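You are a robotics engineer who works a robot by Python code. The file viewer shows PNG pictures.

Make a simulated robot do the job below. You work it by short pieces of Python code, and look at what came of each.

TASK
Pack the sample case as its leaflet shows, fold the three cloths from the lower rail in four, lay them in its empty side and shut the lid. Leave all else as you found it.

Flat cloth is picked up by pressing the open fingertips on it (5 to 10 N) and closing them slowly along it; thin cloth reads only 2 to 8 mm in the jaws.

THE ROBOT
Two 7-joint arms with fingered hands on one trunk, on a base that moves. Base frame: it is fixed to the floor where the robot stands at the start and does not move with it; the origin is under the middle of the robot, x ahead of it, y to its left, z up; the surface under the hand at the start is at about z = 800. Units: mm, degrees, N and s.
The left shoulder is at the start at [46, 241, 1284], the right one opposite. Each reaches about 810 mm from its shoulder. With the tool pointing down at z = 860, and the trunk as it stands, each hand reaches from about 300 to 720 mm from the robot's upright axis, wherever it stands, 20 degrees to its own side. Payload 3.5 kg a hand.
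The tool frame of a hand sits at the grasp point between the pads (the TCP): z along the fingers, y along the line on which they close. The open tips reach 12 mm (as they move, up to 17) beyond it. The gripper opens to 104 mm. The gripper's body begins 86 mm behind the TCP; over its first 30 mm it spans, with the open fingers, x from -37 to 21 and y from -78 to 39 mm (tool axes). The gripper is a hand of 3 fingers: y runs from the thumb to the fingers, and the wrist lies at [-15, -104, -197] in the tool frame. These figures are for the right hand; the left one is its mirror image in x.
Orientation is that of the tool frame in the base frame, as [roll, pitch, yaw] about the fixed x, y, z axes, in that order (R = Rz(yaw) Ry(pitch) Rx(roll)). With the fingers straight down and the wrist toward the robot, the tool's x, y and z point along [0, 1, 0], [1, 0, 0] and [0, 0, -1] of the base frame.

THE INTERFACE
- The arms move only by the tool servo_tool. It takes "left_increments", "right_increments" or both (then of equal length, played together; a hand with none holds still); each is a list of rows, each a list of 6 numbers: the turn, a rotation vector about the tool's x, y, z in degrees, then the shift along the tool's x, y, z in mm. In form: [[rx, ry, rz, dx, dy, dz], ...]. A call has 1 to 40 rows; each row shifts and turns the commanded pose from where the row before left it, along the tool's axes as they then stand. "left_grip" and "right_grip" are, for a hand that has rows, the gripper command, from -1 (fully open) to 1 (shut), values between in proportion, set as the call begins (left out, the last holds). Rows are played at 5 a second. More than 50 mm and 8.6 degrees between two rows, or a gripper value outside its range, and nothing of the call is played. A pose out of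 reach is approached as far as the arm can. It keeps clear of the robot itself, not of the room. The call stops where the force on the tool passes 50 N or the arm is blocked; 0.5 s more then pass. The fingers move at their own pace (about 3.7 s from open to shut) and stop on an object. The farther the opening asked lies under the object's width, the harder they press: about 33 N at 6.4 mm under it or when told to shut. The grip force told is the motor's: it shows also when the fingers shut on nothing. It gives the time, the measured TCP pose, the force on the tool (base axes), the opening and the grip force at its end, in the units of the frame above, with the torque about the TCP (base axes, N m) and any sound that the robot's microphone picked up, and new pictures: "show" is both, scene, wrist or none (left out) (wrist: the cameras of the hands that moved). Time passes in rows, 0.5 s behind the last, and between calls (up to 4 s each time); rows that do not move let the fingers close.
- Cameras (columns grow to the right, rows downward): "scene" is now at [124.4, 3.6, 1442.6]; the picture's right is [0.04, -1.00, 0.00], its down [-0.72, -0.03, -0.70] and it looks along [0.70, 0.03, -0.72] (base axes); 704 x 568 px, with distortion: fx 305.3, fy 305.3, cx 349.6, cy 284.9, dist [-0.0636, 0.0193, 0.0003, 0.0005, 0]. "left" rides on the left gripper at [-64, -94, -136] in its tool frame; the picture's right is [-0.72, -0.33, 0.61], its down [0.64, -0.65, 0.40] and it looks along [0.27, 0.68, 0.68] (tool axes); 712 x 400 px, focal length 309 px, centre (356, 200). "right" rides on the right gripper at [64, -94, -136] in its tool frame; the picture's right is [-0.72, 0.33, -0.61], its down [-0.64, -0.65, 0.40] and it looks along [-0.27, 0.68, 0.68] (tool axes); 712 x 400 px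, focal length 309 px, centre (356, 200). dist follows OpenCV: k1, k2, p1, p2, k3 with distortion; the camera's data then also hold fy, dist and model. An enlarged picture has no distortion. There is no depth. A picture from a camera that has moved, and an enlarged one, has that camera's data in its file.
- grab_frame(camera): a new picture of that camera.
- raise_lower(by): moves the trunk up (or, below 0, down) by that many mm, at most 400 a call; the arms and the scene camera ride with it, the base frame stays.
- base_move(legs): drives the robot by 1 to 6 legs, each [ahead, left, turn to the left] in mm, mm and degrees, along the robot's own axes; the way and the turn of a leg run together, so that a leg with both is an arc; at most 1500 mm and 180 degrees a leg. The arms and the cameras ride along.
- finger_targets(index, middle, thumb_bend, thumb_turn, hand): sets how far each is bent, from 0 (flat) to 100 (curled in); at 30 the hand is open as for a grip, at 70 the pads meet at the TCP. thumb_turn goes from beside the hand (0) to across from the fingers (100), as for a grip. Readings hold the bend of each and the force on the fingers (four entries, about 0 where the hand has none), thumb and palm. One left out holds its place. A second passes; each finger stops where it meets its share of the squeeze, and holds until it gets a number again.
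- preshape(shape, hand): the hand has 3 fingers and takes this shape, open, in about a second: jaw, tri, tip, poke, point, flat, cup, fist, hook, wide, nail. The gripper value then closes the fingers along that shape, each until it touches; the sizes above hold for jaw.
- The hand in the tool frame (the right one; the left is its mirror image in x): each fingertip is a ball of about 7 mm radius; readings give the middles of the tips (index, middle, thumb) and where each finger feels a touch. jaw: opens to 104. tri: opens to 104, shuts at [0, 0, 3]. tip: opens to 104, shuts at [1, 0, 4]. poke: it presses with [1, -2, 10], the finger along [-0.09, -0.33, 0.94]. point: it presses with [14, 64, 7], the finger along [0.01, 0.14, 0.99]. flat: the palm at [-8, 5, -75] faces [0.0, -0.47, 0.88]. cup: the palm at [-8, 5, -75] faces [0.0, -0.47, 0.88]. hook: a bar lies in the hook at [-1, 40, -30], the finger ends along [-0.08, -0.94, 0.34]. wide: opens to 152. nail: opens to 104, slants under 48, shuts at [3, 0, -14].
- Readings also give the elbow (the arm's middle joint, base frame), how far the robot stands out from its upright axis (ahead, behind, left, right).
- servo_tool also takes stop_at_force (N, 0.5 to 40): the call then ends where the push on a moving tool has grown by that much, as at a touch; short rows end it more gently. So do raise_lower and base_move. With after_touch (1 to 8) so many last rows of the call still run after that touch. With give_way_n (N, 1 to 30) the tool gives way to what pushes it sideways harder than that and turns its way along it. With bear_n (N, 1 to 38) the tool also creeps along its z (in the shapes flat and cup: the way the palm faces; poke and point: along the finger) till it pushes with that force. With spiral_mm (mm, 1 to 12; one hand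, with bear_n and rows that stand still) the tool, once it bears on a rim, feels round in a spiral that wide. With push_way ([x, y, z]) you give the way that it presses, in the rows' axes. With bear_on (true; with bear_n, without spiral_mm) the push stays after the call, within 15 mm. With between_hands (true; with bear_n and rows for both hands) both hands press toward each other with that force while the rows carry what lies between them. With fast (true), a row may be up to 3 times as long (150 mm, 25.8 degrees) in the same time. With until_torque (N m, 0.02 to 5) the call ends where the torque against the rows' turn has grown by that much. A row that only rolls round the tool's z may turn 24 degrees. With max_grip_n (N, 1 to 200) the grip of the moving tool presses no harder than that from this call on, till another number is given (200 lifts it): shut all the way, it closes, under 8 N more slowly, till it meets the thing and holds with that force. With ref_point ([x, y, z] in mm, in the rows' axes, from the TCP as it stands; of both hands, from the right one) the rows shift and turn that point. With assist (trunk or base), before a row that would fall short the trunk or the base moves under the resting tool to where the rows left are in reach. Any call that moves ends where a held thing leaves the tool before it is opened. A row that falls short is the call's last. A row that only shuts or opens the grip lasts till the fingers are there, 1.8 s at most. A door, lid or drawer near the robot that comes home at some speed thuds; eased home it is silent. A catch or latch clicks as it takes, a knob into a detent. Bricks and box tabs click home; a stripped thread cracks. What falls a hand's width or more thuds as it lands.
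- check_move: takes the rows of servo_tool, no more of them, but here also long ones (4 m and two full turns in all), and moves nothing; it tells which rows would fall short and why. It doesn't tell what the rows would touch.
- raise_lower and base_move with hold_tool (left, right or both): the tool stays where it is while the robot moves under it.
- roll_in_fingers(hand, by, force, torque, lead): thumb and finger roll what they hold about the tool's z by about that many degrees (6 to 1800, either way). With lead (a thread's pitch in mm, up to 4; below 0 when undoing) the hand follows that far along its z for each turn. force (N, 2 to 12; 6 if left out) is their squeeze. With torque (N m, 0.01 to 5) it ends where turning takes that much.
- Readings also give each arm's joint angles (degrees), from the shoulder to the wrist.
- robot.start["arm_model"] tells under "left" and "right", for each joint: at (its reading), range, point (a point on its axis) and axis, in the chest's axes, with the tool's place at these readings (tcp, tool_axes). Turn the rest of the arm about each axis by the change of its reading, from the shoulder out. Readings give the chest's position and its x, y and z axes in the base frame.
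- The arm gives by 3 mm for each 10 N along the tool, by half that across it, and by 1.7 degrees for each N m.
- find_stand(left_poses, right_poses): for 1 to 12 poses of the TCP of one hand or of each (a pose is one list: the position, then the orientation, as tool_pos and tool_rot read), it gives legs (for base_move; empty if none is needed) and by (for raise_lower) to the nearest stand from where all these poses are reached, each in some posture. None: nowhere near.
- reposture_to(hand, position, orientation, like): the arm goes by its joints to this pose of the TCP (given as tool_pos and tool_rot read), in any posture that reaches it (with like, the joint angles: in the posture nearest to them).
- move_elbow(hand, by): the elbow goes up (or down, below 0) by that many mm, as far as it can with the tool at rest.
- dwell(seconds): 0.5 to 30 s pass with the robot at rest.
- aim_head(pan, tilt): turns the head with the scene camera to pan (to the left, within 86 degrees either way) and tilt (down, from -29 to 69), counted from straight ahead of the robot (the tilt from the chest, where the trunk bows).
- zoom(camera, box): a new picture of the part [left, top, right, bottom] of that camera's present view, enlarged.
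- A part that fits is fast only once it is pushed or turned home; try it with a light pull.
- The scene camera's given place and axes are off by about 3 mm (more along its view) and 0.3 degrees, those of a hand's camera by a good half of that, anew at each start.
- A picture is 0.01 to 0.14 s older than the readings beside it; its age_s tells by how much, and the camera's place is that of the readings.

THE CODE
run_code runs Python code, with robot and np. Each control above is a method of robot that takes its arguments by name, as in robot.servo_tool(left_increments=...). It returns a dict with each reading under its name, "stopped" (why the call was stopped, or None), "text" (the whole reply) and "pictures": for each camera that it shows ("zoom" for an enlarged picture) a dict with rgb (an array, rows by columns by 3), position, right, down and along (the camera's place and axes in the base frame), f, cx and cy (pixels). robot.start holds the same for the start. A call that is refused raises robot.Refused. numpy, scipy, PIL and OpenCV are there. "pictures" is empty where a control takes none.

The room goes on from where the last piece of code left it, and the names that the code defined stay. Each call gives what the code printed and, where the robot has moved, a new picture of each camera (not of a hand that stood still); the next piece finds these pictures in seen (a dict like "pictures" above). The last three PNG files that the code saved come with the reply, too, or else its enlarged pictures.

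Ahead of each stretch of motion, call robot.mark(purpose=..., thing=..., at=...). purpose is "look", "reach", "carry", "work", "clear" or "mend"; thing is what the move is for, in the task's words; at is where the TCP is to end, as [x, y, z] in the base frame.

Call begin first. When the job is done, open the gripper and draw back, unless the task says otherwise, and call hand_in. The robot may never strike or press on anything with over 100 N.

Request:
begin()

```text
The code runs in /workdir/runs/start0.
clock: 0.0
left_tool_pos: [559.3, 95.6, 1131.9]
left_tool_rot: [-180.0, 0.0, 90.0]
left_contact_force: [0.0, 0.0, 0.0]
left_torque: [0.0, 0.0, 0.0]
left_finger_gap: 103.7
left_grasp_force: 0.0
left_shape: jaw
left_bend: [30.0, 30.0, 30.0, 97.0]
left_finger forces: [0.1, 0.0, 0.1, 0.0, 0.0, 0.1]
left_fingertips: [[-5.7, 58.1, 3.5], [10.9, 59.2, 3.7], [0.2, -59.1, 1.6]]
left_joint angles: [80.9, 24.0, -63.5, 96.0, 45.6, -94.5, 59.1]
left_elbow: [327.0, 340.0, 1231.0]
right_tool_pos: [448.5, -301.6, 1134.8]
right_tool_rot: [-179.8, -0.1, 90.0]
right_contact_force: [0.0, 0.0, 0.0]
right_torque: [0.0, 0.0, 0.0]
right_finger_gap: 103.7
right_grasp_force: 0.0
right_shape: jaw
right_bend: [30.0, 30.0, 30.0, 97.0]
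right_finger forces: [0.0, 0.0, 0.1, 0.0, 0.1, 0.0]
right_fingertips: [[5.6, 58.3, 2.8], [-10.3, 58.9, 4.5], [0.6, -59.0, 2.5]]
right_joint angles: [53.4, 62.3, -30.6, 126.7, -121.0, 93.8, -133.9]
right_elbow: [178.0, -501.0, 1203.0]
trunk travel left (down, up): [-380.0, 374.0]
robot x, y, heading: [-0.9, -0.2, -0.3]
stands out: [640.0, 240.0, 410.0, 580.0]
chest position: [26.1, -0.0, 1285.6]
chest axes: [[0.9974, 0.0, -0.0726], [0.0, 1.0, 0.0], [0.0726, 0.0, 0.9974]]
head pan, tilt: [2.6, 45.7]
at 0 s; pictures: scene, right, left
```

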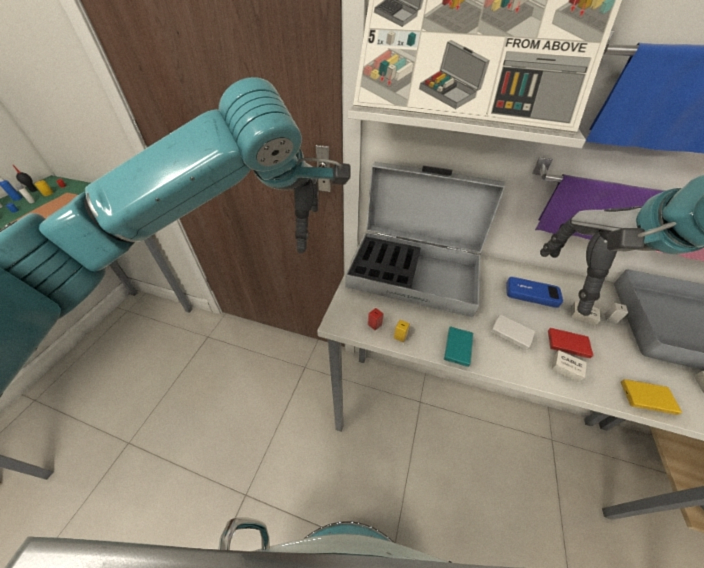

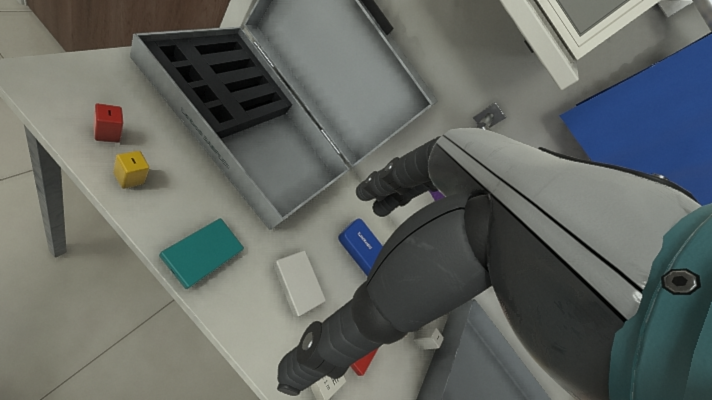

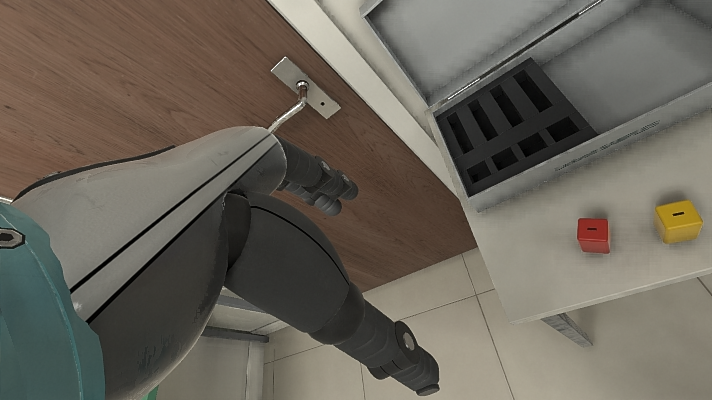

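```python
print(robot.start.keys())
print(robot.start['arm_model'])
for k,v in robot.start['pictures'].items(): print(k,{a:b for a,b in v.items() if a!='rgb'})
r=robot.zoom(camera='scene',box=[350,0,630,150])
r=robot.zoom(camera='scene',box=[330,150,540,340])
r=robot.zoom(camera='scene',box=[480,240,704,430])
```

```text
dict_keys(['stopped', 'text', 'clock', 'left_tool_pos', 'left_tool_rot', 'left_contact_force', 'left_torque', 'left_finger_gap', 'left_grasp_force', 'left_shape', 'left_bend', 'left_finger forces', 'left_fingertips', 'left_joint angles', 'left_elbow', 'right_tool_pos', 'right_tool_rot', 'right_contact_force', 'right_torque', 'right_finger_gap', 'right_grasp_force', 'right_shape', 'right_bend', 'right_finger forces', 'right_fingertips', 'right_joint angles', 'right_elbow', 'trunk travel left (down, up)', 'robot x, y, heading', 'stands out', 'chest position', 'chest axes', 'head pan, tilt', 'pictures', 'arm_model'])
{'left': {'at': [80.91, 23.99, -63.53, 95.95, 45.56, -94.5, 59.14], 'range': [[-66.0, 170.0], [-23.0, 147.0], [-147.0, 147.0], [2.0, 144.0], [-164.0, 164.0], [-115.0, 115.0], [-172.0, 172.0]], 'point': [[20.0, 173.5, 0.0], [20.0, 240.5, 0.0], [101.6, 277.3, -13.1], [304.4, 339.6, -32.5], [361.2, 272.6, -0.3], [424.5, 110.6, 74.6], [460.7, 110.7, 33.2]], 'axis': [[0.0, -1.0, 0.0], [0.158, 0.0, 0.9874], [-0.9021, -0.4066, 0.1443], [0.0376, -0.4073, -0.9125], [-0.334, 0.8555, -0.3956], [-0.6461, -0.5134, -0.5648], [-0.6579, -0.0004, 0.7531]], 'slides': [False, False, False, False, False, False, False], 'tcp': [542.9, 95.6, -114.6], 'tool_axes': [[-0.0005, 1.0, 0.0], [0.9974, 0.0005, 0.0722], [0.0722, 0.0, -0.9974]]}, 'right': {'at': [53.38, 62.35, -30.57, 126.72, -121.04, 93.78, -133.86], 'range': [[-66.0, 170.0], [-23.0, 147.0], [-147.0, 147.0],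 [2.0, 144.0], [-164.0, 164.0], [-115.0, 115.0], [-172.0, 172.0]], 'point': [[20.0, -173.5, 0.0], [20.0, -240.5, 0.0], [53.7, -320.7, -25.0], [157.5, -500.9, -71.4], [223.8, -453.2, -25.6], [314.4, -317.1, 69.9], [350.4, -317.0, 28.3]], 'axis': [[0.0, -1.0, 0.0], [-0.5964, 0.0, -0.8027], [0.3725, -0.8858, -0.2768], [-0.3088, -0.3996, 0.8631], [0.4788, 0.7188, 0.504], [-0.5449, 0.6935, -0.4713], [0.6553, 0.0016, -0.7554]], 'slides': [False, False, False, False, False, False, False], 'tcp': [432.1, -301.6, -119.7], 'tool_axes': [[-0.0004, 1.0, 0.0017], [0.9976, 0.0003, 0.0688], [0.0688, 0.0018, -0.9976]]}}
scene {'position': array([ 124.4,    3.6, 1442.6]), 'right': array([ 0.0448, -0.999 ,  0.    ]), 'down': array([-0.7151, -0.0321, -0.6983]), 'along': array([ 0.6976,  0.0313, -0.7158]), 'f': 305.3, 'cx': 349.6, 'cy': 284.9, 'fy': 305.3, 'dist': array([-0.0636,  0.0193,  0.0003,  0.0005,  0.    ]), 'model': 'radial', 'age_s': 0.02}
right {'position': array([ 354.7, -238.3, 1271.3]), 'right': array([ 0.3284, -0.7204,  0.6109]), 'down': array([-0.6562, -0.6392, -0.401 ]), 'along': array([ 0.6793, -0.2692, -0.6827]), 'f': 309.2, 'cx': 356.0, 'cy': 200.0, 'age_s': 0.021}
left {'position': array([ 464.8,   31.3, 1267.9]), 'right': array([-0.3287, -0.7193, -0.6119]), 'down': array([-0.6527,  0.6413, -0.4033]), 'along': array([ 0.6826,  0.2669, -0.6803]), 'f': 309.2, 'cx': 356.0, 'cy': 200.0, 'age_s': 0.049}
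at 0 s; pictures: 002_zoom.png, 003_zoom.png, 004_zoom.png
```

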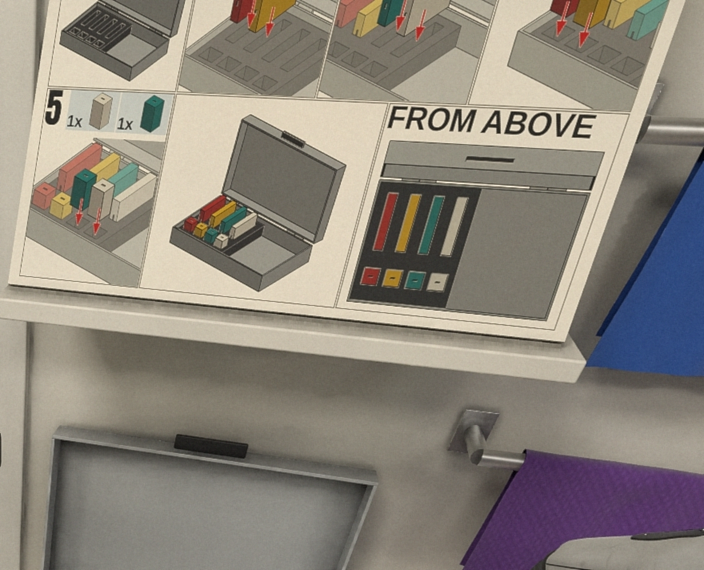

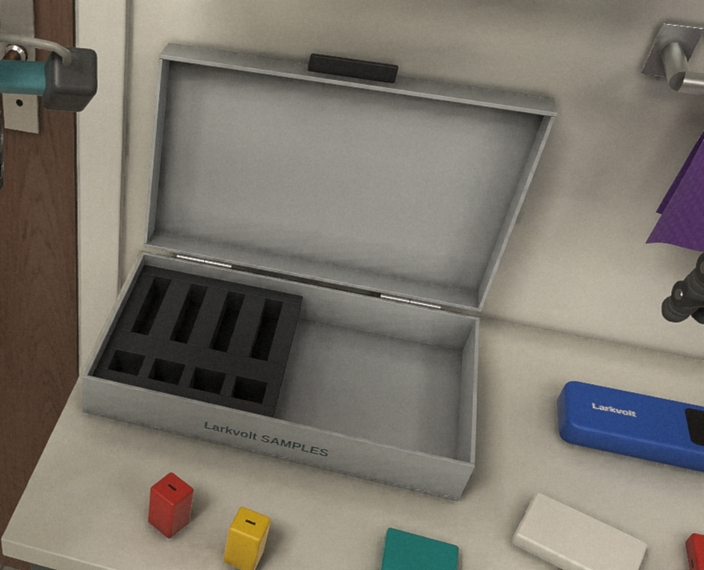

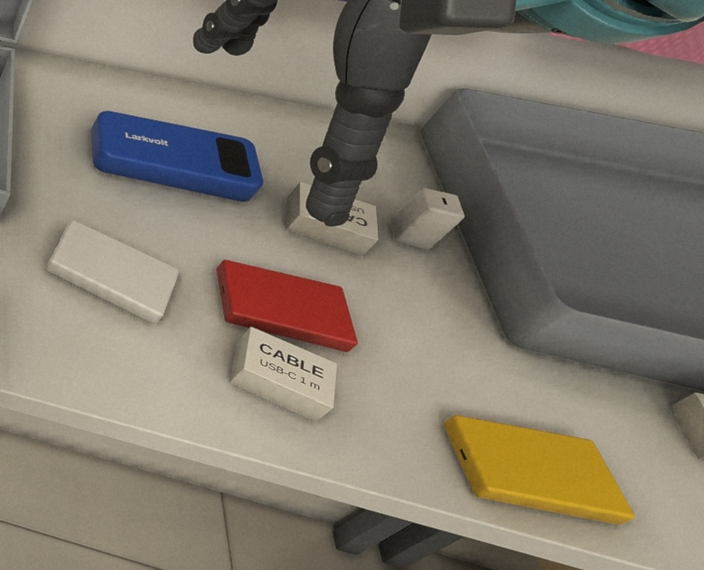

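```python
robot.mark(purpose="look",thing="leaflet",at=[559,96,1132])
r=robot.aim_head(pan=-20,tilt=15)
print(r['text'])
P_leaf=r['pictures']['scene']
from PIL import Image
Image.fromarray(P_leaf['rgb']).save('a.png')
```

```text
clock: 1.4
left_tool_pos: [559.3, 95.6, 1131.9]
left_tool_rot: [-180.0, 0.0, 90.0]
left_contact_force: [0.0, -0.1, 0.1]
left_torque: [0.01, 0.01, 0.0]
left_finger_gap: 103.7
left_grasp_force: 0.1
left_shape: jaw
left_bend: [30.0, 30.0, 30.0, 97.0]
left_finger forces: [0.0, 0.0, 0.0, 0.0, 0.0, 0.0]
left_fingertips: [[-5.7, 58.1, 3.5], [10.9, 59.2, 3.7], [0.2, -59.1, 1.6]]
left_joint angles: [80.9, 24.0, -63.5, 95.9, 45.6, -94.5, 59.1]
left_elbow: [327.0, 340.0, 1231.0]
right_tool_pos: [448.4, -301.6, 1134.8]
right_tool_rot: [-179.8, -0.1, 90.0]
right_contact_force: [-0.1, -0.1, 0.0]
right_torque: [0.01, -0.02, 0.0]
right_finger_gap: 103.7
right_grasp_force: 0.2
right_shape: jaw
right_bend: [30.0, 30.0, 30.0, 97.0]
right_finger forces: [0.1, 0.0, 0.0, 0.0, 0.0, 0.0]
right_fingertips: [[5.6, 58.3, 2.8], [-10.3, 58.9, 4.5], [0.6, -59.0, 2.5]]
right_joint angles: [53.4, 62.3, -30.6, 126.7, -121.0, 93.8, -133.9]
right_elbow: [178.0, -501.0, 1203.0]
trunk travel left (down, up): [-380.0, 374.0]
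robot x, y, heading: [-0.9, -0.2, -0.3]
stands out: [640.0, 240.0, 410.0, 580.0]
chest position: [26.1, -0.0, 1285.6]
chest axes: [[0.9974, 0.0, -0.0726], [0.0, 1.0, 0.0], [0.0726, 0.0, 0.9974]]
head pan, tilt: [-20.0, 15.0]
at 1 s; pictures: scene, a.png
```

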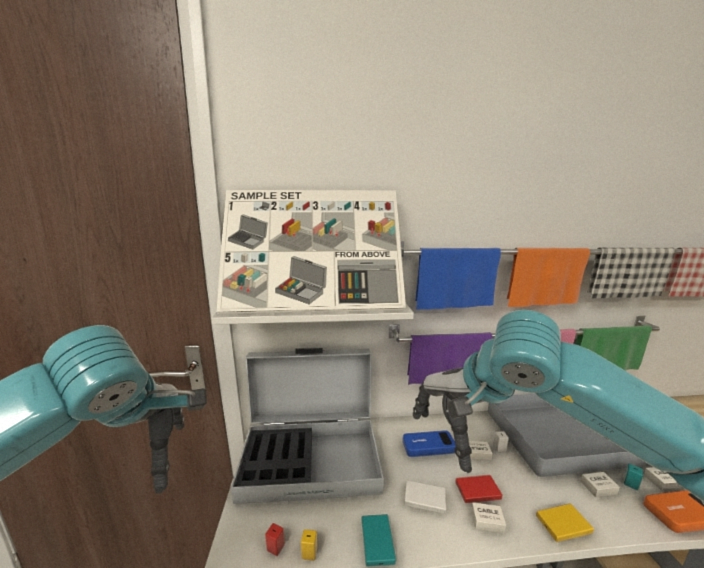

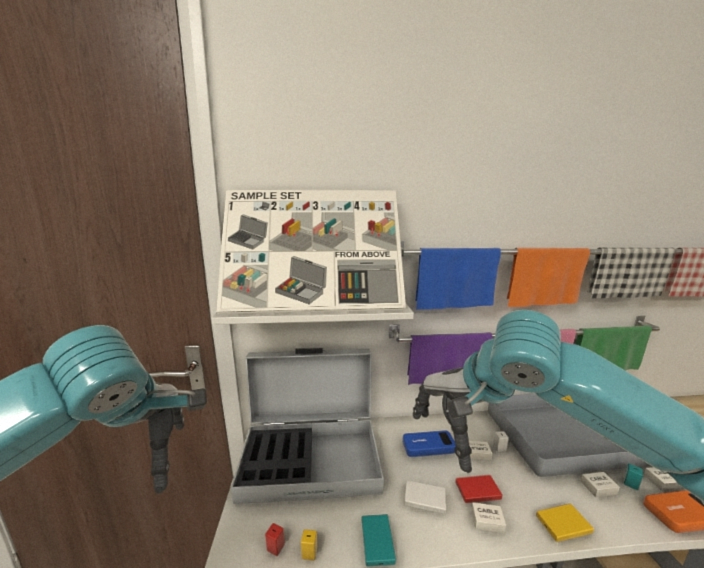

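```python
r=robot.zoom(camera='scene',box=[215,180,325,260])
r=robot.zoom(camera='scene',box=[300,180,410,260])
r=robot.zoom(camera='scene',box=[212,180,412,320])
```

```text
at 1 s; pictures: 007_zoom.png, 008_zoom.png, 009_zoom.png
```

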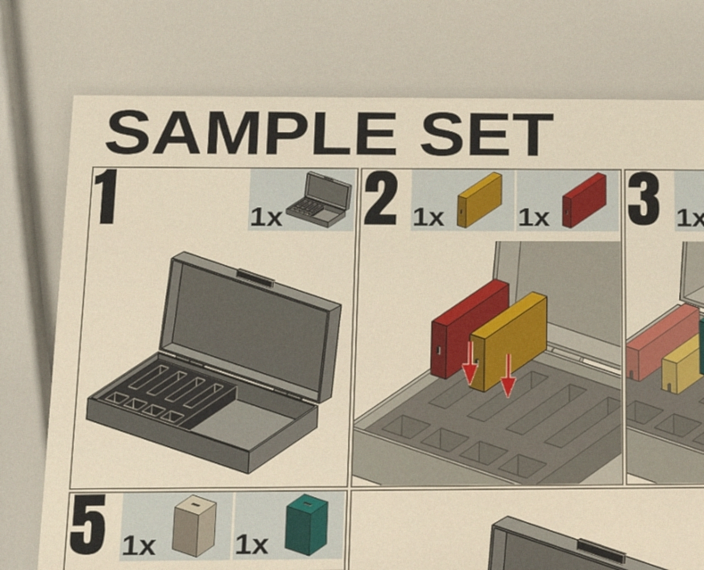

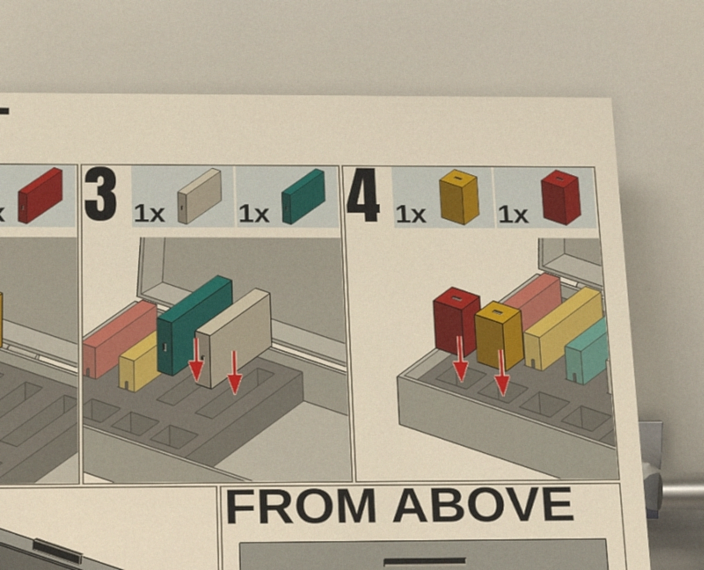

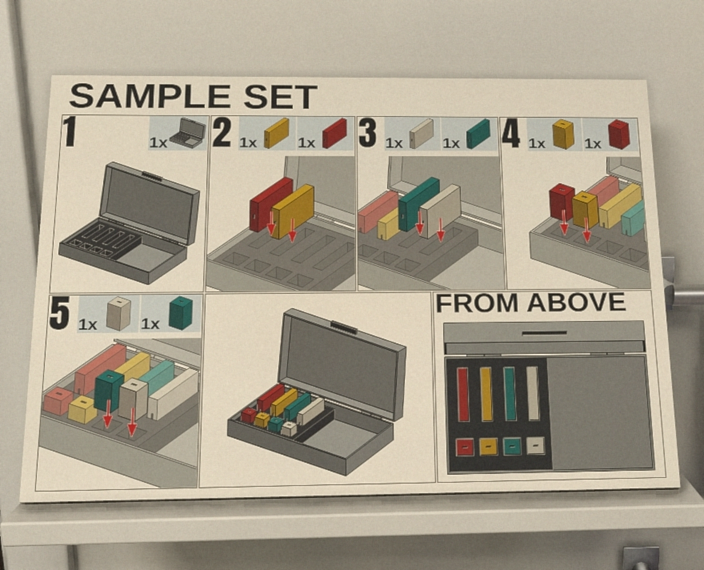

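```python
r=robot.zoom(camera='scene',box=[215,240,325,320])
r=robot.zoom(camera='scene',box=[320,240,410,315])
r=robot.zoom(camera='scene',box=[480,380,704,568])
```

```text
at 1 s; pictures: 010_zoom.png, 011_zoom.png, 012_zoom.png
```

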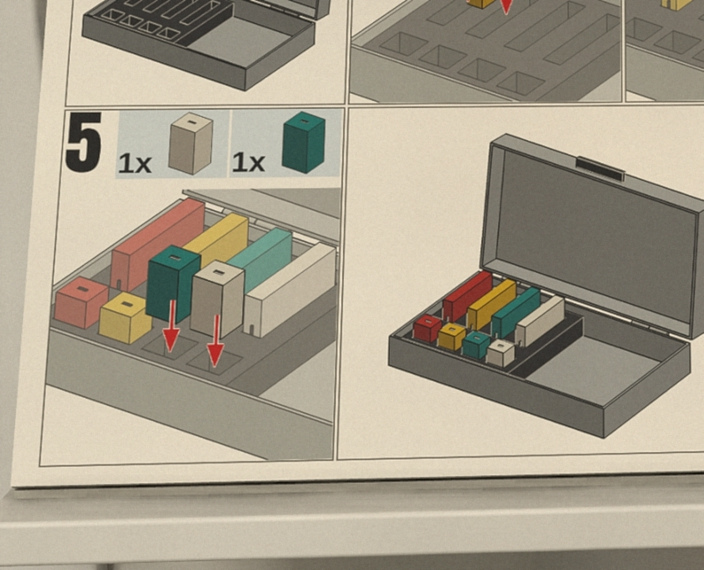

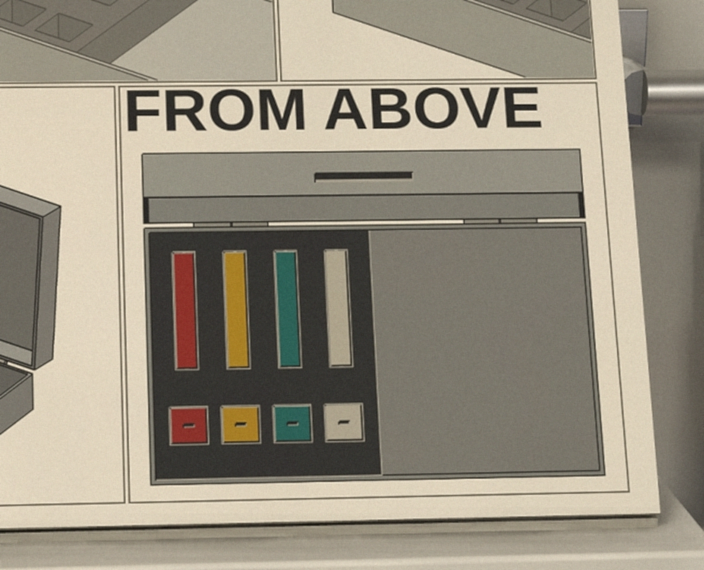

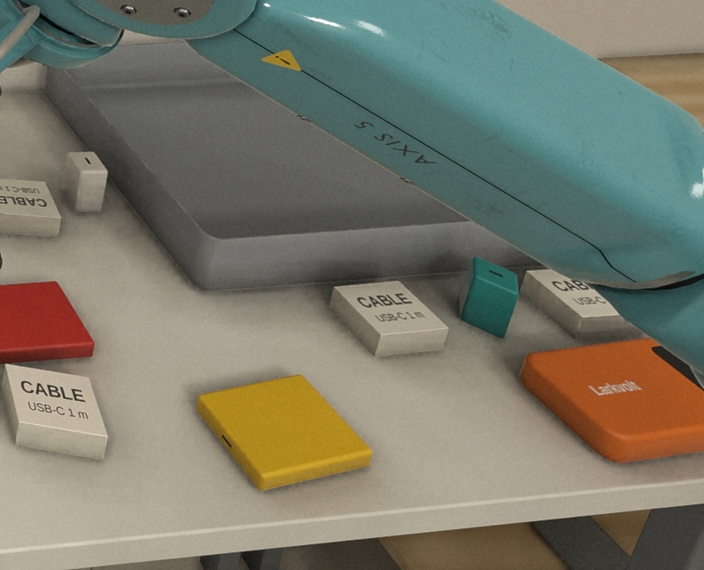

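```python
robot.mark(purpose="look",thing="table and lower rail",at=[448,-302,1135])
r=robot.aim_head(pan=-45,tilt=35)
P_r=r['pictures']['scene']
print({a:b for a,b in P_r.items() if a!='rgb'})
print({a:b for a,b in P_leaf.items() if a!='rgb'})
```

```text
{'position': array([ 106.1,  -62.2, 1458.5]), 'right': array([-0.7068, -0.7074,  0.    ]), 'down': array([-0.4055,  0.4052, -0.8194]), 'along': array([ 0.5797, -0.5792, -0.5732]), 'f': 305.3, 'cx': 349.6, 'cy': 284.9, 'fy': 305.3, 'dist': array([-0.0636,  0.0193,  0.0003,  0.0005,  0.    ]), 'model': 'radial', 'age_s': 0.046}
{'position': array([ 131.5,  -32. , 1490.4]), 'right': array([-0.3423, -0.9396,  0.    ]), 'down': array([-0.2431,  0.0886, -0.9659]), 'along': array([ 0.9076, -0.3306, -0.2587]), 'f': 305.3, 'cx': 349.6, 'cy': 284.9, 'fy': 305.3, 'dist': array([-0.0636,  0.0193,  0.0003,  0.0005,  0.    ]), 'model': 'radial', 'age_s': 0.052}
at 3 s; pictures: scene
```

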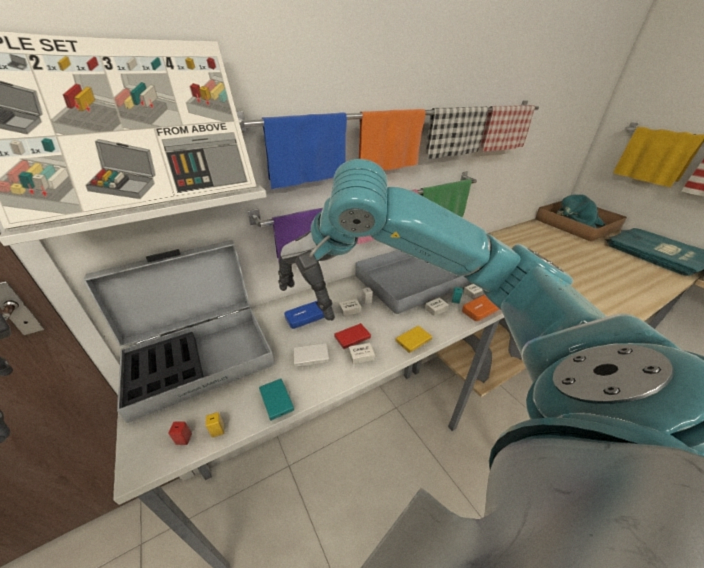

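```python
import cv2, numpy as np
from PIL import Image, ImageDraw
from scipy.spatial.transform import Rotation as Rot
from scipy.optimize import least_squares
np.set_printoptions(precision=1,suppress=True,linewidth=160)
def camR(P): return np.array([P['right'],P['down'],P['along']],float)
def ray(P,u,v):
    fx=P['f'];fy=P.get('fy',fx)
    if 'dist' in P and P['dist'] is not None:
        K=np.array([[fx,0,P['cx']],[0,fy,P['cy']],[0,0,1.]])
        x,y=cv2.undistortPointsIter(np.array([[[u,v]]],float),K,np.array(P['dist'],float),None,None,(3,50,1e-9))[0,0]
    else: x,y=(u-P['cx'])/fx,(v-P['cy'])/fy
    d=camR(P).T@np.array([x,y,1.]); return np.array(P['position'],float),d/np.linalg.norm(d)
def onz(P,u,v,z):
    o,d=ray(P,u,v); return o+d*(z-o[2])/d[2]
def onplane(P,u,v,p0,n):
    o,d=ray(P,u,v); return o+d*np.dot(np.array(p0)-o,n)/np.dot(d,n)
def proj(P,X):
    X=np.atleast_2d(np.array(X,float)); c=(X-P['position'])@camR(P).T
    x=c[:,0]/c[:,2];y=c[:,1]/c[:,2]
    if 'dist' in P and P['dist'] is not None:
        k1,k2,p1,p2,k3=P['dist'];r2=x*x+y*y;k=1+k1*r2+k2*r2**2+k3*r2**3
        x,y=x*k+2*p1*x*y+p2*(r2+2*x*x),y*k+p1*(r2+2*y*y)+2*p2*x*y
    return np.c_[x*P['f']+P['cx'],y*P.get('fy',P['f'])+P['cy']]
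def tri(*obs):
    A=np.zeros((3,3));b=np.zeros(3);rs=[]
    for P,u,v in obs:
        o,d=ray(P,u,v);M=np.eye(3)-np.outer(d,d);A+=M;b+=M@o;rs.append((o,M))
    X=np.linalg.solve(A,b); return X,[round(float(np.linalg.norm(M@(X-o))),1) for o,M in rs]
def Z(cam,box):
    return robot.zoom(camera=cam,box=[int(b) for b in box])['pictures']['zoom']
def meta(P): return {a:b for a,b in P.items() if a!='rgb'}
S0=robot.start['pictures']['scene'];R0=robot.start['pictures']['right'];L0=robot.start['pictures']['left']
zl1=Z('left',[410,20,650,220]);zr1=Z('right',[110,10,370,240]);zl2=Z('left',[490,170,712,330])
print(meta(zl1),zl1['rgb'].shape,zr1['rgb'].shape,zl2['rgb'].shape)
```

```text
{'position': array([ 464.8,   31.3, 1267.9]), 'right': array([-0.3, -0.7, -0.6]), 'down': array([-0.7,  0.6, -0.4]), 'along': array([ 0.7,  0.3, -0.7]), 'f': 618.4, 'cx': 8.0, 'cy': 360.0, 'age_s': 0.042} (400, 712, 3) (400, 712, 3) (400, 712, 3)
at 3 s; pictures: 015_zoom.png, 016_zoom.png, 017_zoom.png
```

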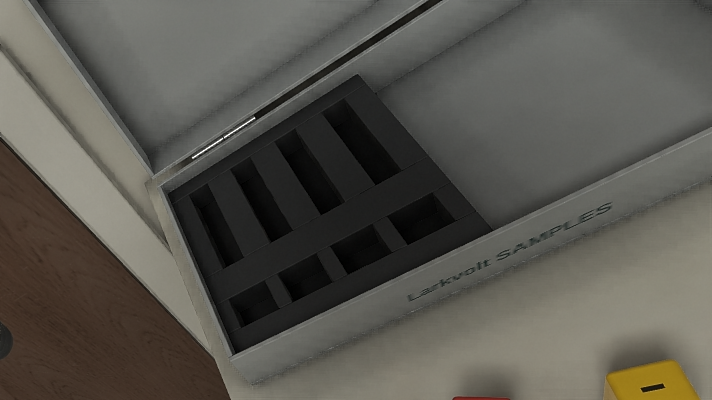

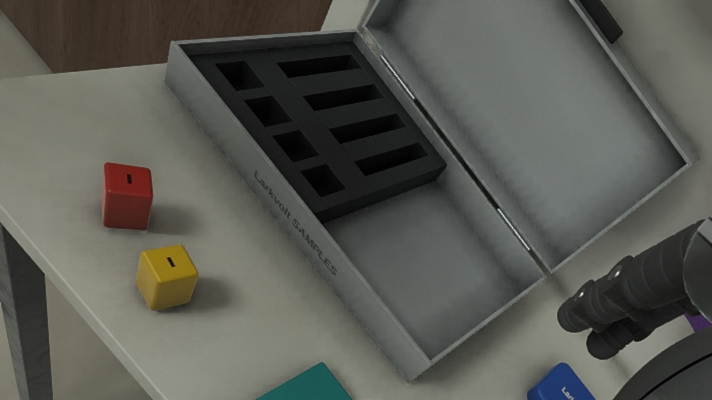

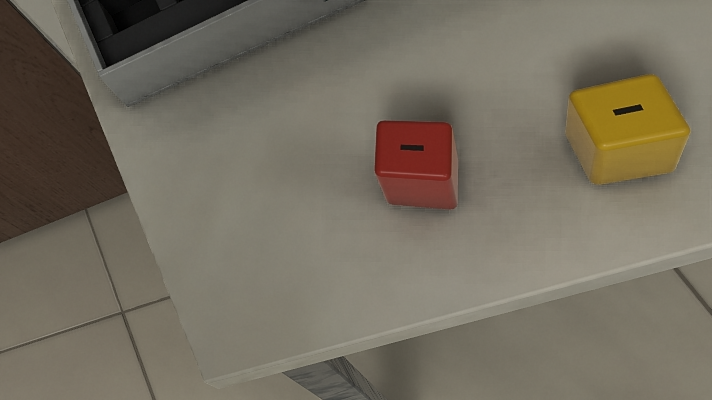

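```python
print('red port',tri((zl2,412,147.5),(zr1,129.5,179)))
print('yel port',tri((zl2,628,110),(zr1,171.5,262)))
print('case FL top',tri((zl2,98,73),(zl1,231,359),(zr1,172,42)))
print('case FL bot',tri((zl2,128,107),(zr1,165,80)))
print('foam BR',tri((zl1,358,74),(zr1,446,165)))
print('table corner',tri((zl2,205,380),(S0,318,333)))
for p in [(205,380),(450,320),(700,248),(130,195),(80,72)]: print(onz(zl2,*p,800))
for p in [(318,333),(450,364),(600,404),(700,433)]: print(onz(S0,*p,800))
for p in [(113,497),(300,410),(500,314)]: print(onz(P_r,*p,800))
```

```text
red port (array([594.2, -46.3, 852.4]), [0.5, 0.5])
yel port (array([ 560.9, -109.6,  852.9]), [0.3, 0.3])
case FL top (array([725.5,  35.1, 851.9]), [1.6, 0.8, 2.0])
case FL bot (array([723. ,  35.7, 805.9]), [0.2, 0.2])
foam BR (array([ 869.1, -190.1,  839.6]), [2.0, 2.0])
table corner (array([570.6, 100.4, 806.9]), [3.1, 3.1])
[572.2  98.3 800. ]
[539.6  -9.6 800. ]
[516.9 -98.5 800. ]
[678.3  69.2 800. ]
[769.7  44.2 800. ]
[575.6 104.6 800. ]
[ 500.1 -217.3  800. ]
[ 410.7 -533.3  800. ]
[ 356.1 -710.8  800. ]
[589.6 102.8 800. ]
[ 486.8 -274.9  800. ]
[ 295.1 -964.2  800. ]
at 3 s; pictures: none, as the robot has not moved
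```

```python
zr2=Z('right',[150,205,340,325])
zs1=Z('scene',[245,350,345,431])
zs2=Z('scene',[325,300,445,397])
```

```text
at 3 s; pictures: 018_zoom.png, 019_zoom.png, 020_zoom.png
```

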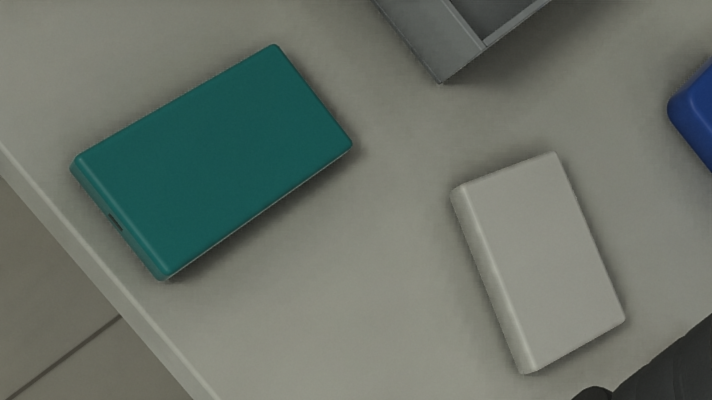

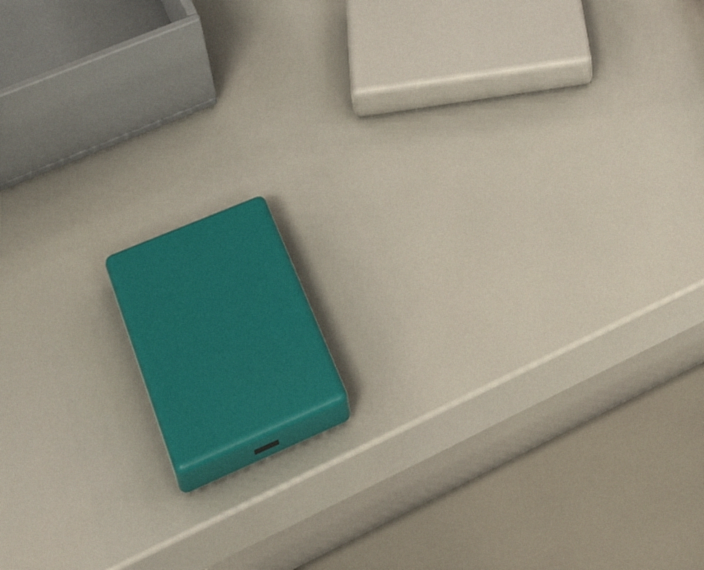

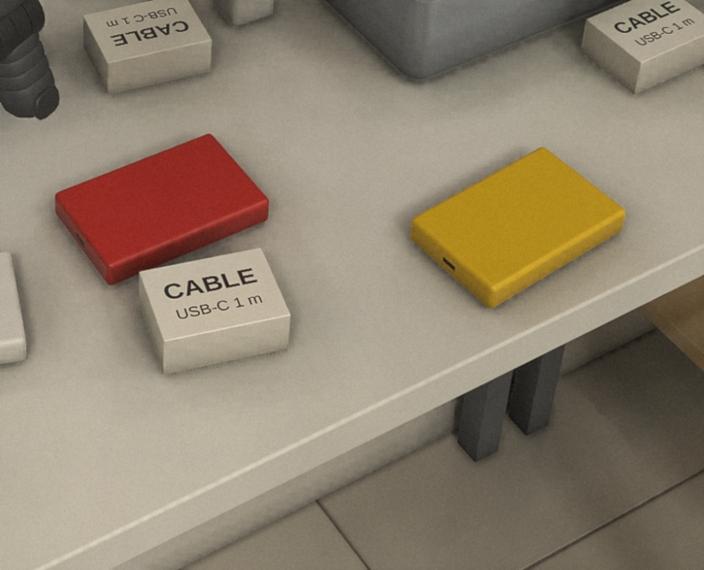

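```python
pairs=[((276,43),(264,195)),((72,160),(106,259)),((354,143),None)]
print(tri((zr2,276,43),(zs1,106,259)))
print(tri((zr2,354,143),(zs1,264,195)))
print(tri((zr2,77,156),(zs1,181,467)))
print(tri((zr2,168,272),(zs1,347,392)))
print('bot',tri((zr2,163,282),(zs1,350,419)))
print('bot',tri((zr2,68,169),(zs1,183,493)))
print('case FR bot',tri((zr2,441,84),(zs1,215,103)))
print('case FR top',tri((zr2,482,48),(zs1,198,14)))
zt=818
for n,P,pts in [('teal',zs1,[(106,259),(264,195),(347,392),(181,467)]),('red',zs2,[(54,194),(210,133),(269,200),(108,266)]),('yel',zs2,[(412,220),(542,146),(627,208),(492,288)]),('white',zr2,[(463,185),(556,151),(627,320),(532,372)])]:
    c=np.array([onz(P,*p,zt) for p in pts]);print(n,c.mean(0),[round(np.linalg.norm(c[i]-c[(i+1)%4]),1) for i in range(4)],[round(np.degrees(np.arctan2(*(c[(i+1)%4]-c[i])[1::-1])),1) for i in range(4)])
```

```text
(array([ 580.9, -231.8,  836.7]), [4.3, 4.3])
(array([ 560.2, -283.9,  844.4]), [3.2, 3.2])
(array([ 495.6, -206.5,  837.4]), [3.1, 3.1])
(array([ 477.4, -258.5,  842.3]), [2.5, 2.5])
bot (array([ 479.3, -259.8,  823.7]), [3.4, 3.4])
bot (array([ 495. , -205.8,  824.1]), [4.1, 4.1])
case FR bot (array([ 617.9, -300.8,  830.7]), [4.6, 4.6])
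case FR top (array([ 611.8, -298.4,  886.1]), [4.3, 4.3])
teal [ 546.5 -249.8  818. ] [np.float64(59.3), np.float64(92.5), np.float64(57.8), np.float64(92.5)] [np.float64(-106.6), np.float64(163.0), np.float64(73.4), np.float64(-16.0)]
red [ 567.1 -535.1  818. ] [np.float64(94.1), np.float64(58.5), np.float64(93.9), np.float64(57.9)] [np.float64(-105.3), np.float64(164.5), np.float64(74.3), np.float64(-15.3)]
yel [ 429.8 -655.1  818. ] [np.float64(93.9), np.float64(58.1), np.float64(95.1), np.float64(56.8)] [np.float64(-99.1), np.float64(171.9), np.float64(80.1), np.float64(-9.3)]
white [ 582.1 -396.1  818. ] [np.float64(55.9), np.float64(92.4), np.float64(58.9), np.float64(92.4)] [np.float64(-34.7), np.float64(-124.0), np.float64(145.4), np.float64(54.2)]
at 3 s; pictures: none, as the robot has not moved
```

```python
zs3=Z('scene',[225,150,385,280])
zs4=Z('scene',[380,140,500,237])
zr3=Z('right',[380,0,712,200])
```

```text
at 3 s; pictures: 021_zoom.png, 022_zoom.png, 023_zoom.png
```

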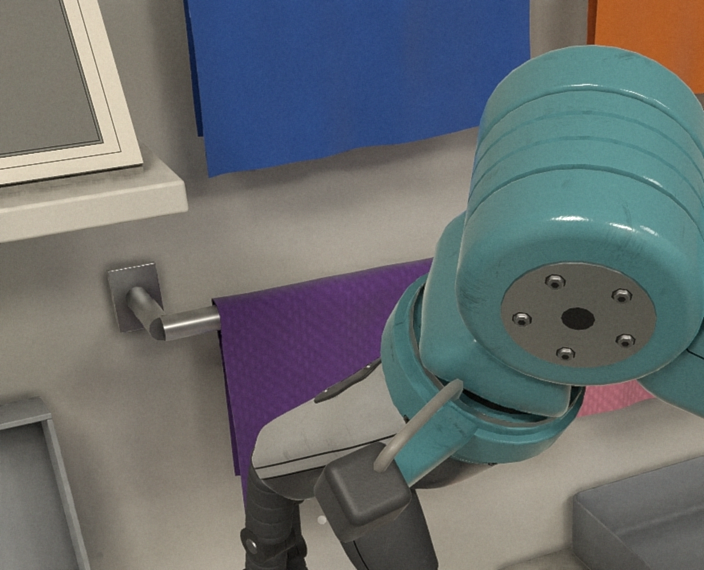

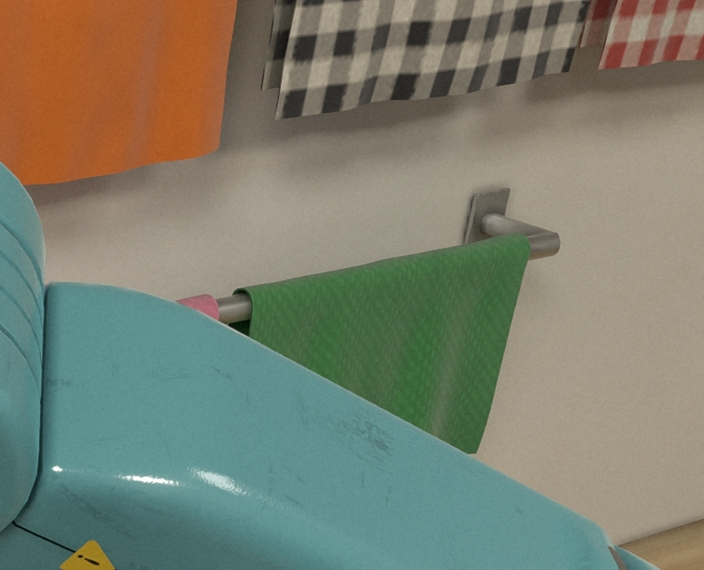

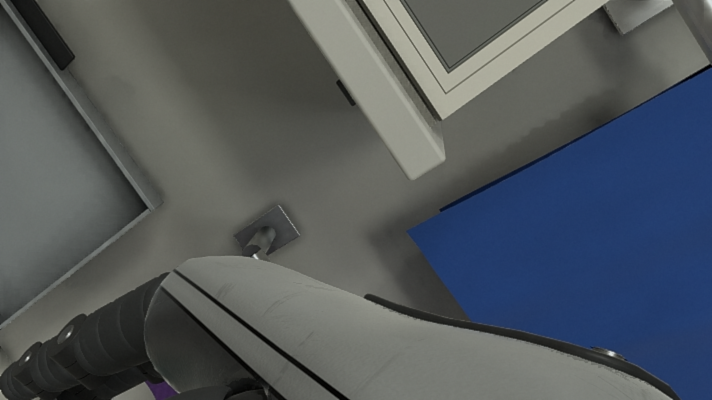

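```python
TH=np.radians(-15.3); TO=np.array([570.,98.,0.])
RT=Rot.from_euler('z',TH).as_matrix()
def T(p): return (np.array(p,float)-TO)@RT       # base->table
def B(p): return np.array(p,float)@RT.T+TO
def tt(n,*obs):
    X,e=tri(*obs);print(n,T(X),e);return X
tt('shelf corner bot',(zr3,413,181),(zs3,188,211))
tt('shelf corner top',(zr3,445,160),(zs3,185,181))
tt('plate TR',(zr3,279,205),(zs3,107,269))
tt('plate TR',(zr3,301,234),(zs3,156,262))
tt('blue corner',(zr3,407,230),(zs3,209,177))
tt('lid front corner',(zr3,152,210),(zs3,50,414))
tt('lid back corner',(zr3,163,198),(zs3,40,397))
for n,p in dict(redch=(594,-46,852),yelch=(561,-110,853),caseFL=(724,35,852),foamBR=(869,-190,840),teal=(546.5,-250,818),red=(567,-535,818),yel=(430,-655,818),white=(582,-396,818),robot=(0,0,0)).items(): print(n,T(p))
for n,p in dict(back1=(385,417),back2=(420,415),trayFL=(541,477),trayBL=(489,411),tealch=(633,489),whitech=(502,451),orange=(676,515),blue=(429,447),cable1=(490,522),cable2=(481,456),cable3=(602,489),cable4=(661,481)).items(): print(n,T(onz(P_leaf,*p,805)))
for u in (400,420,440):
  print(u,[T(onplane(P_leaf,*p,B([u,0,0]),RT[:,0])) for p in [(396,340),(412,336),(408,384),(560,330),(583,329),(650,326),(642,369)]])
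```

```text
shelf corner bot [ 275.6 -447.5 1228.7] [0.0, 0.0]
shelf corner top [ 274.2 -447.4 1244.5] [0.8, 0.8]
plate TR [ 544.6 -447.4 1104.2] [3.2, 3.2]
plate TR [ 534.4 -481.1 1107.3] [2.5, 2.5]
blue corner [ 447.9 -507.4 1190.1] [0.5, 0.5]
lid front corner [ 465.2 -376.2 1036.5] [6.1, 6.1]
lid back corner [ 474.5 -373.6 1047.1] [5.3, 5.3]
redch [  61.1 -132.6  852. ]
yelch [  46.2 -203.   853. ]
caseFL [165.2 -20.1 852. ]
foamBR [ 364.4 -198.9  840. ]
teal [  69.2 -341.9  818. ]
red [ 164.1 -611.4  818. ]
yel [  63.7 -763.3  818. ]
white [ 141.9 -473.3  818. ]
robot [-523.9 -244.9    0. ]
back1 [ 456.2 -429.   805. ]
back2 [ 455.  -548.4  805. ]
trayFL [ 180.8 -791.3  805. ]
trayBL [ 450.3 -791.7  805. ]
tealch [ 123.5 -999.2  805. ]
whitech [ 276.1 -737.8  805. ]
orange [   57.  -1032.6   805. ]
blue [ 313.6 -532.3  805. ]
cable1 [  82.4 -596.5  805. ]
cable2 [ 265.3 -668.1  805. ]
cable3 [ 131.2 -921.1  805. ]
cable4 [  137.5 -1094.3   805. ]
400 [array([ 400. , -439.7, 1111.9]), array([ 400. , -486.1, 1122.5]), array([ 400. , -483.1,  964.7]), array([ 400. , -953.8, 1121.1]), array([  400. , -1033.2,  1120.8]), array([  400. , -1274.3,  1120.7]), array([  400. , -1290.5,   964.9])]
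420 [array([ 420. , -444.7, 1102.3]), array([ 420. , -492.3, 1113.2]), array([ 420. , -489.2,  951.4]), array([ 420. , -971.9, 1111.7]), array([  420. , -1053.3,  1111.5]), array([  420. , -1300.5,  1111.4]), array([  420. , -1317.1,   951.5])]
440 [array([ 440. , -449.7, 1092.7]), array([ 440. , -498.5, 1103.8]), array([ 440. , -495.3,  938.1]), array([ 440. , -989.9, 1102.3]), array([  440. , -1073.4,  1102.1]), array([  440. , -1326.7,  1102. ]), array([  440. , -1343.7,   938.2])]
at 3 s; pictures: none, as the robot has not moved
```

```python
import time
AM=robot.start['arm_model']
def fk(side,q):
    m=AM[side];R=np.eye(3);t=np.zeros(3);pts=[]
    for i in range(7):
        p=np.array(m['point'][i]);a=np.array(m['axis'][i]);a=a/np.linalg.norm(a)
        pts.append(R@p+t)
        Ri=Rot.from_rotvec(a*np.radians(q[i]-m['at'][i])).as_matrix()
        t=t+R@(p-Ri@p);R=R@Ri
    return R@np.array(m['tcp'])+t,R@np.array(m['tool_axes']).T,np.array(pts)
for s in ('left','right'):
    p,R,pts=fk(s,AM[s]['at']);print(p,np.linalg.norm(pts[3]-pts[1]),np.linalg.norm(pts[5]-pts[3]),R.T@(pts[5]-p),R.T@(pts[6]-p),R.T@np.array(AM[s]['axis'][6])*100)
    print(fk(s,[0,0,0,0,0,0,0])[2])
def eul(R): return Rot.from_matrix(R).as_euler('xyz',degrees=True)
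def mat(e): return Rot.from_euler('xyz',e,degrees=True).as_matrix()
def frame(y,z):
    z=np.array(z,float);z/=np.linalg.norm(z);y=np.array(y,float);y=y-z*(y@z);y/=np.linalg.norm(y)
    return np.c_[np.cross(y,z),y,z]
def pose(pt,Rt): return [float(x) for x in list(B(pt))+list(eul(RT@Rt))]
print(robot.find_stand(left_poses=[pose([298,-45,870],frame([1,0,0],[0,-1,-1])),pose([147,-611,812],frame([0,-1,0],[1,0,-1]))])['text'])
print(robot.find_stand(left_poses=[pose([298,-45,870],frame([0,-1,0],[0,0,-1]))])['text'])
print(robot.find_stand(right_poses=[pose([298,-45,870],frame([1,0,0],[0,1,-1])),pose([181,-611,812],frame([0,-1,0],[-1,0,-1]))])['text'])
```

```text
[ 542.9   95.6 -114.6] 302.91982437602195 279.88465481337136 [  15.1 -104.4 -197.3] [  15.1  -71.3 -153.4] [ -0.  -60.2 -79.9]
[[  20.   173.5    0. ]
 [  20.   240.5    0. ]
 [  20.   240.5  -90.5]
 [  48.8  240.6 -301.6]
 [  20.   240.5 -390.6]
 [  20.   240.6 -580. ]
 [  19.9  240.6 -634.9]]
[ 432.1 -301.6 -119.7] 303.00556100507464 279.9388147435078 [ -15.1 -104.4 -197.3] [ -15.1  -71.3 -153.3] [ 0.  60.2 79.9]
[[  20.  -173.5    0. ]
 [  20.  -240.5    0. ]
 [  20.  -240.5  -90.5]
 [  48.8 -240.4 -301.6]
 [  20.  -240.4 -390.8]
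 [  20.  -240.4 -580.1]
 [  20.  -240.5 -635.1]]
legs: [[225.0, -150.0, 0.0], [0.0, 0.0, -15.0]]
by: -200.0
legs: [[375.0, -150.0, 0.0]]
by: -100.0
legs: [[150.0, -75.0, 0.0]]
by: -300.0
at 3 s; pictures: scene
```

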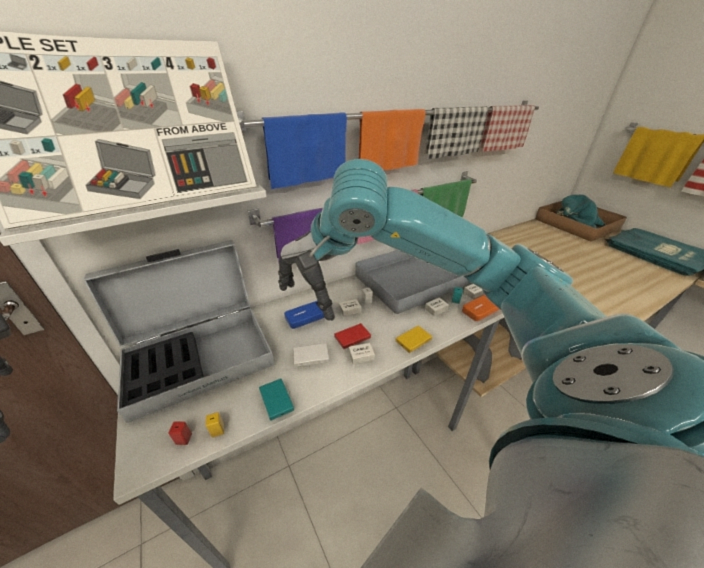

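```python
robot.mark(purpose="look",thing="floor in front of the table",at=[448,-302,1135])
r=robot.aim_head(pan=-15,tilt=58)
P_d=r['pictures']['scene'];print(meta(P_d))
for z in (200,300,400): print(onz(S0,330,521,z),onz(S0,330,533,z+300))
print('leg foot',T(onz(S0,339,431,0)))
```

```text
{'position': array([ 110.4,  -17.8, 1426.6]), 'right': array([-0.3, -1. ,  0. ]), 'down': array([-0.8,  0.2, -0.5]), 'along': array([ 0.5, -0.1, -0.8]), 'f': 305.3, 'cx': 349.6, 'cy': 284.9, 'fy': 305.3, 'dist': array([-0.1,  0. ,  0. ,  0. ,  0. ]), 'model': 'radial', 'age_s': 0.035}
[244.5  74.1 200. ] [191.3  55.  500. ]
[234.9  68.4 300. ] [184.2  49.6 600. ]
[225.2  62.8 400. ] [177.1  44.1 700. ]
leg foot [ 37.3 -15.3   0. ]
at 4 s; pictures: scene
```

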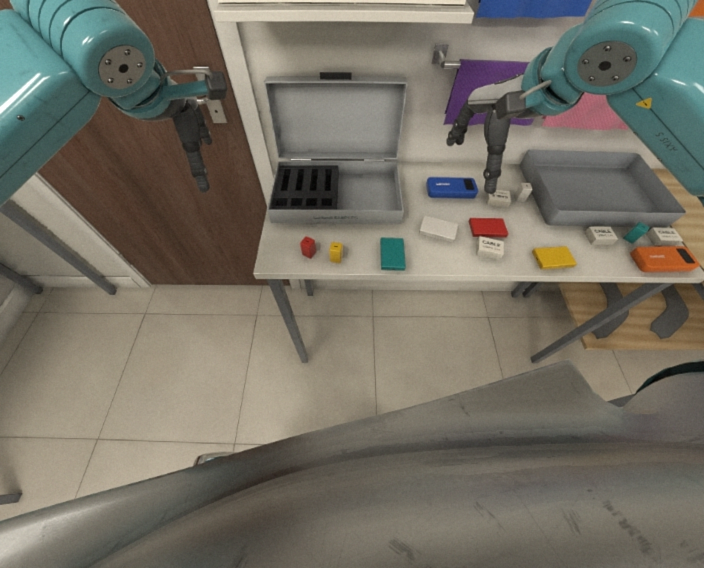

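```python
def enh(P,lo=0,hi=70,g=1.0):
    a=P['rgb'].astype(float);return (np.clip((a-lo)/(hi-lo),0,1)**g*255).astype(np.uint8)
def save(name,img,scale=1):
    im=Image.fromarray(img) if isinstance(img,np.ndarray) else img
    if scale!=1: im=im.resize((int(im.width*scale),int(im.height*scale)),Image.BICUBIC)
    im.save(name)
fl=Z('left',[430,50,610,200]);fr=Z('right',[135,28,310,143])
save('a.png',enh(fl,0,80),2);save('b.png',enh(fr,0,70),2)
```

```text
at 4 s; pictures: a.png, b.png
```

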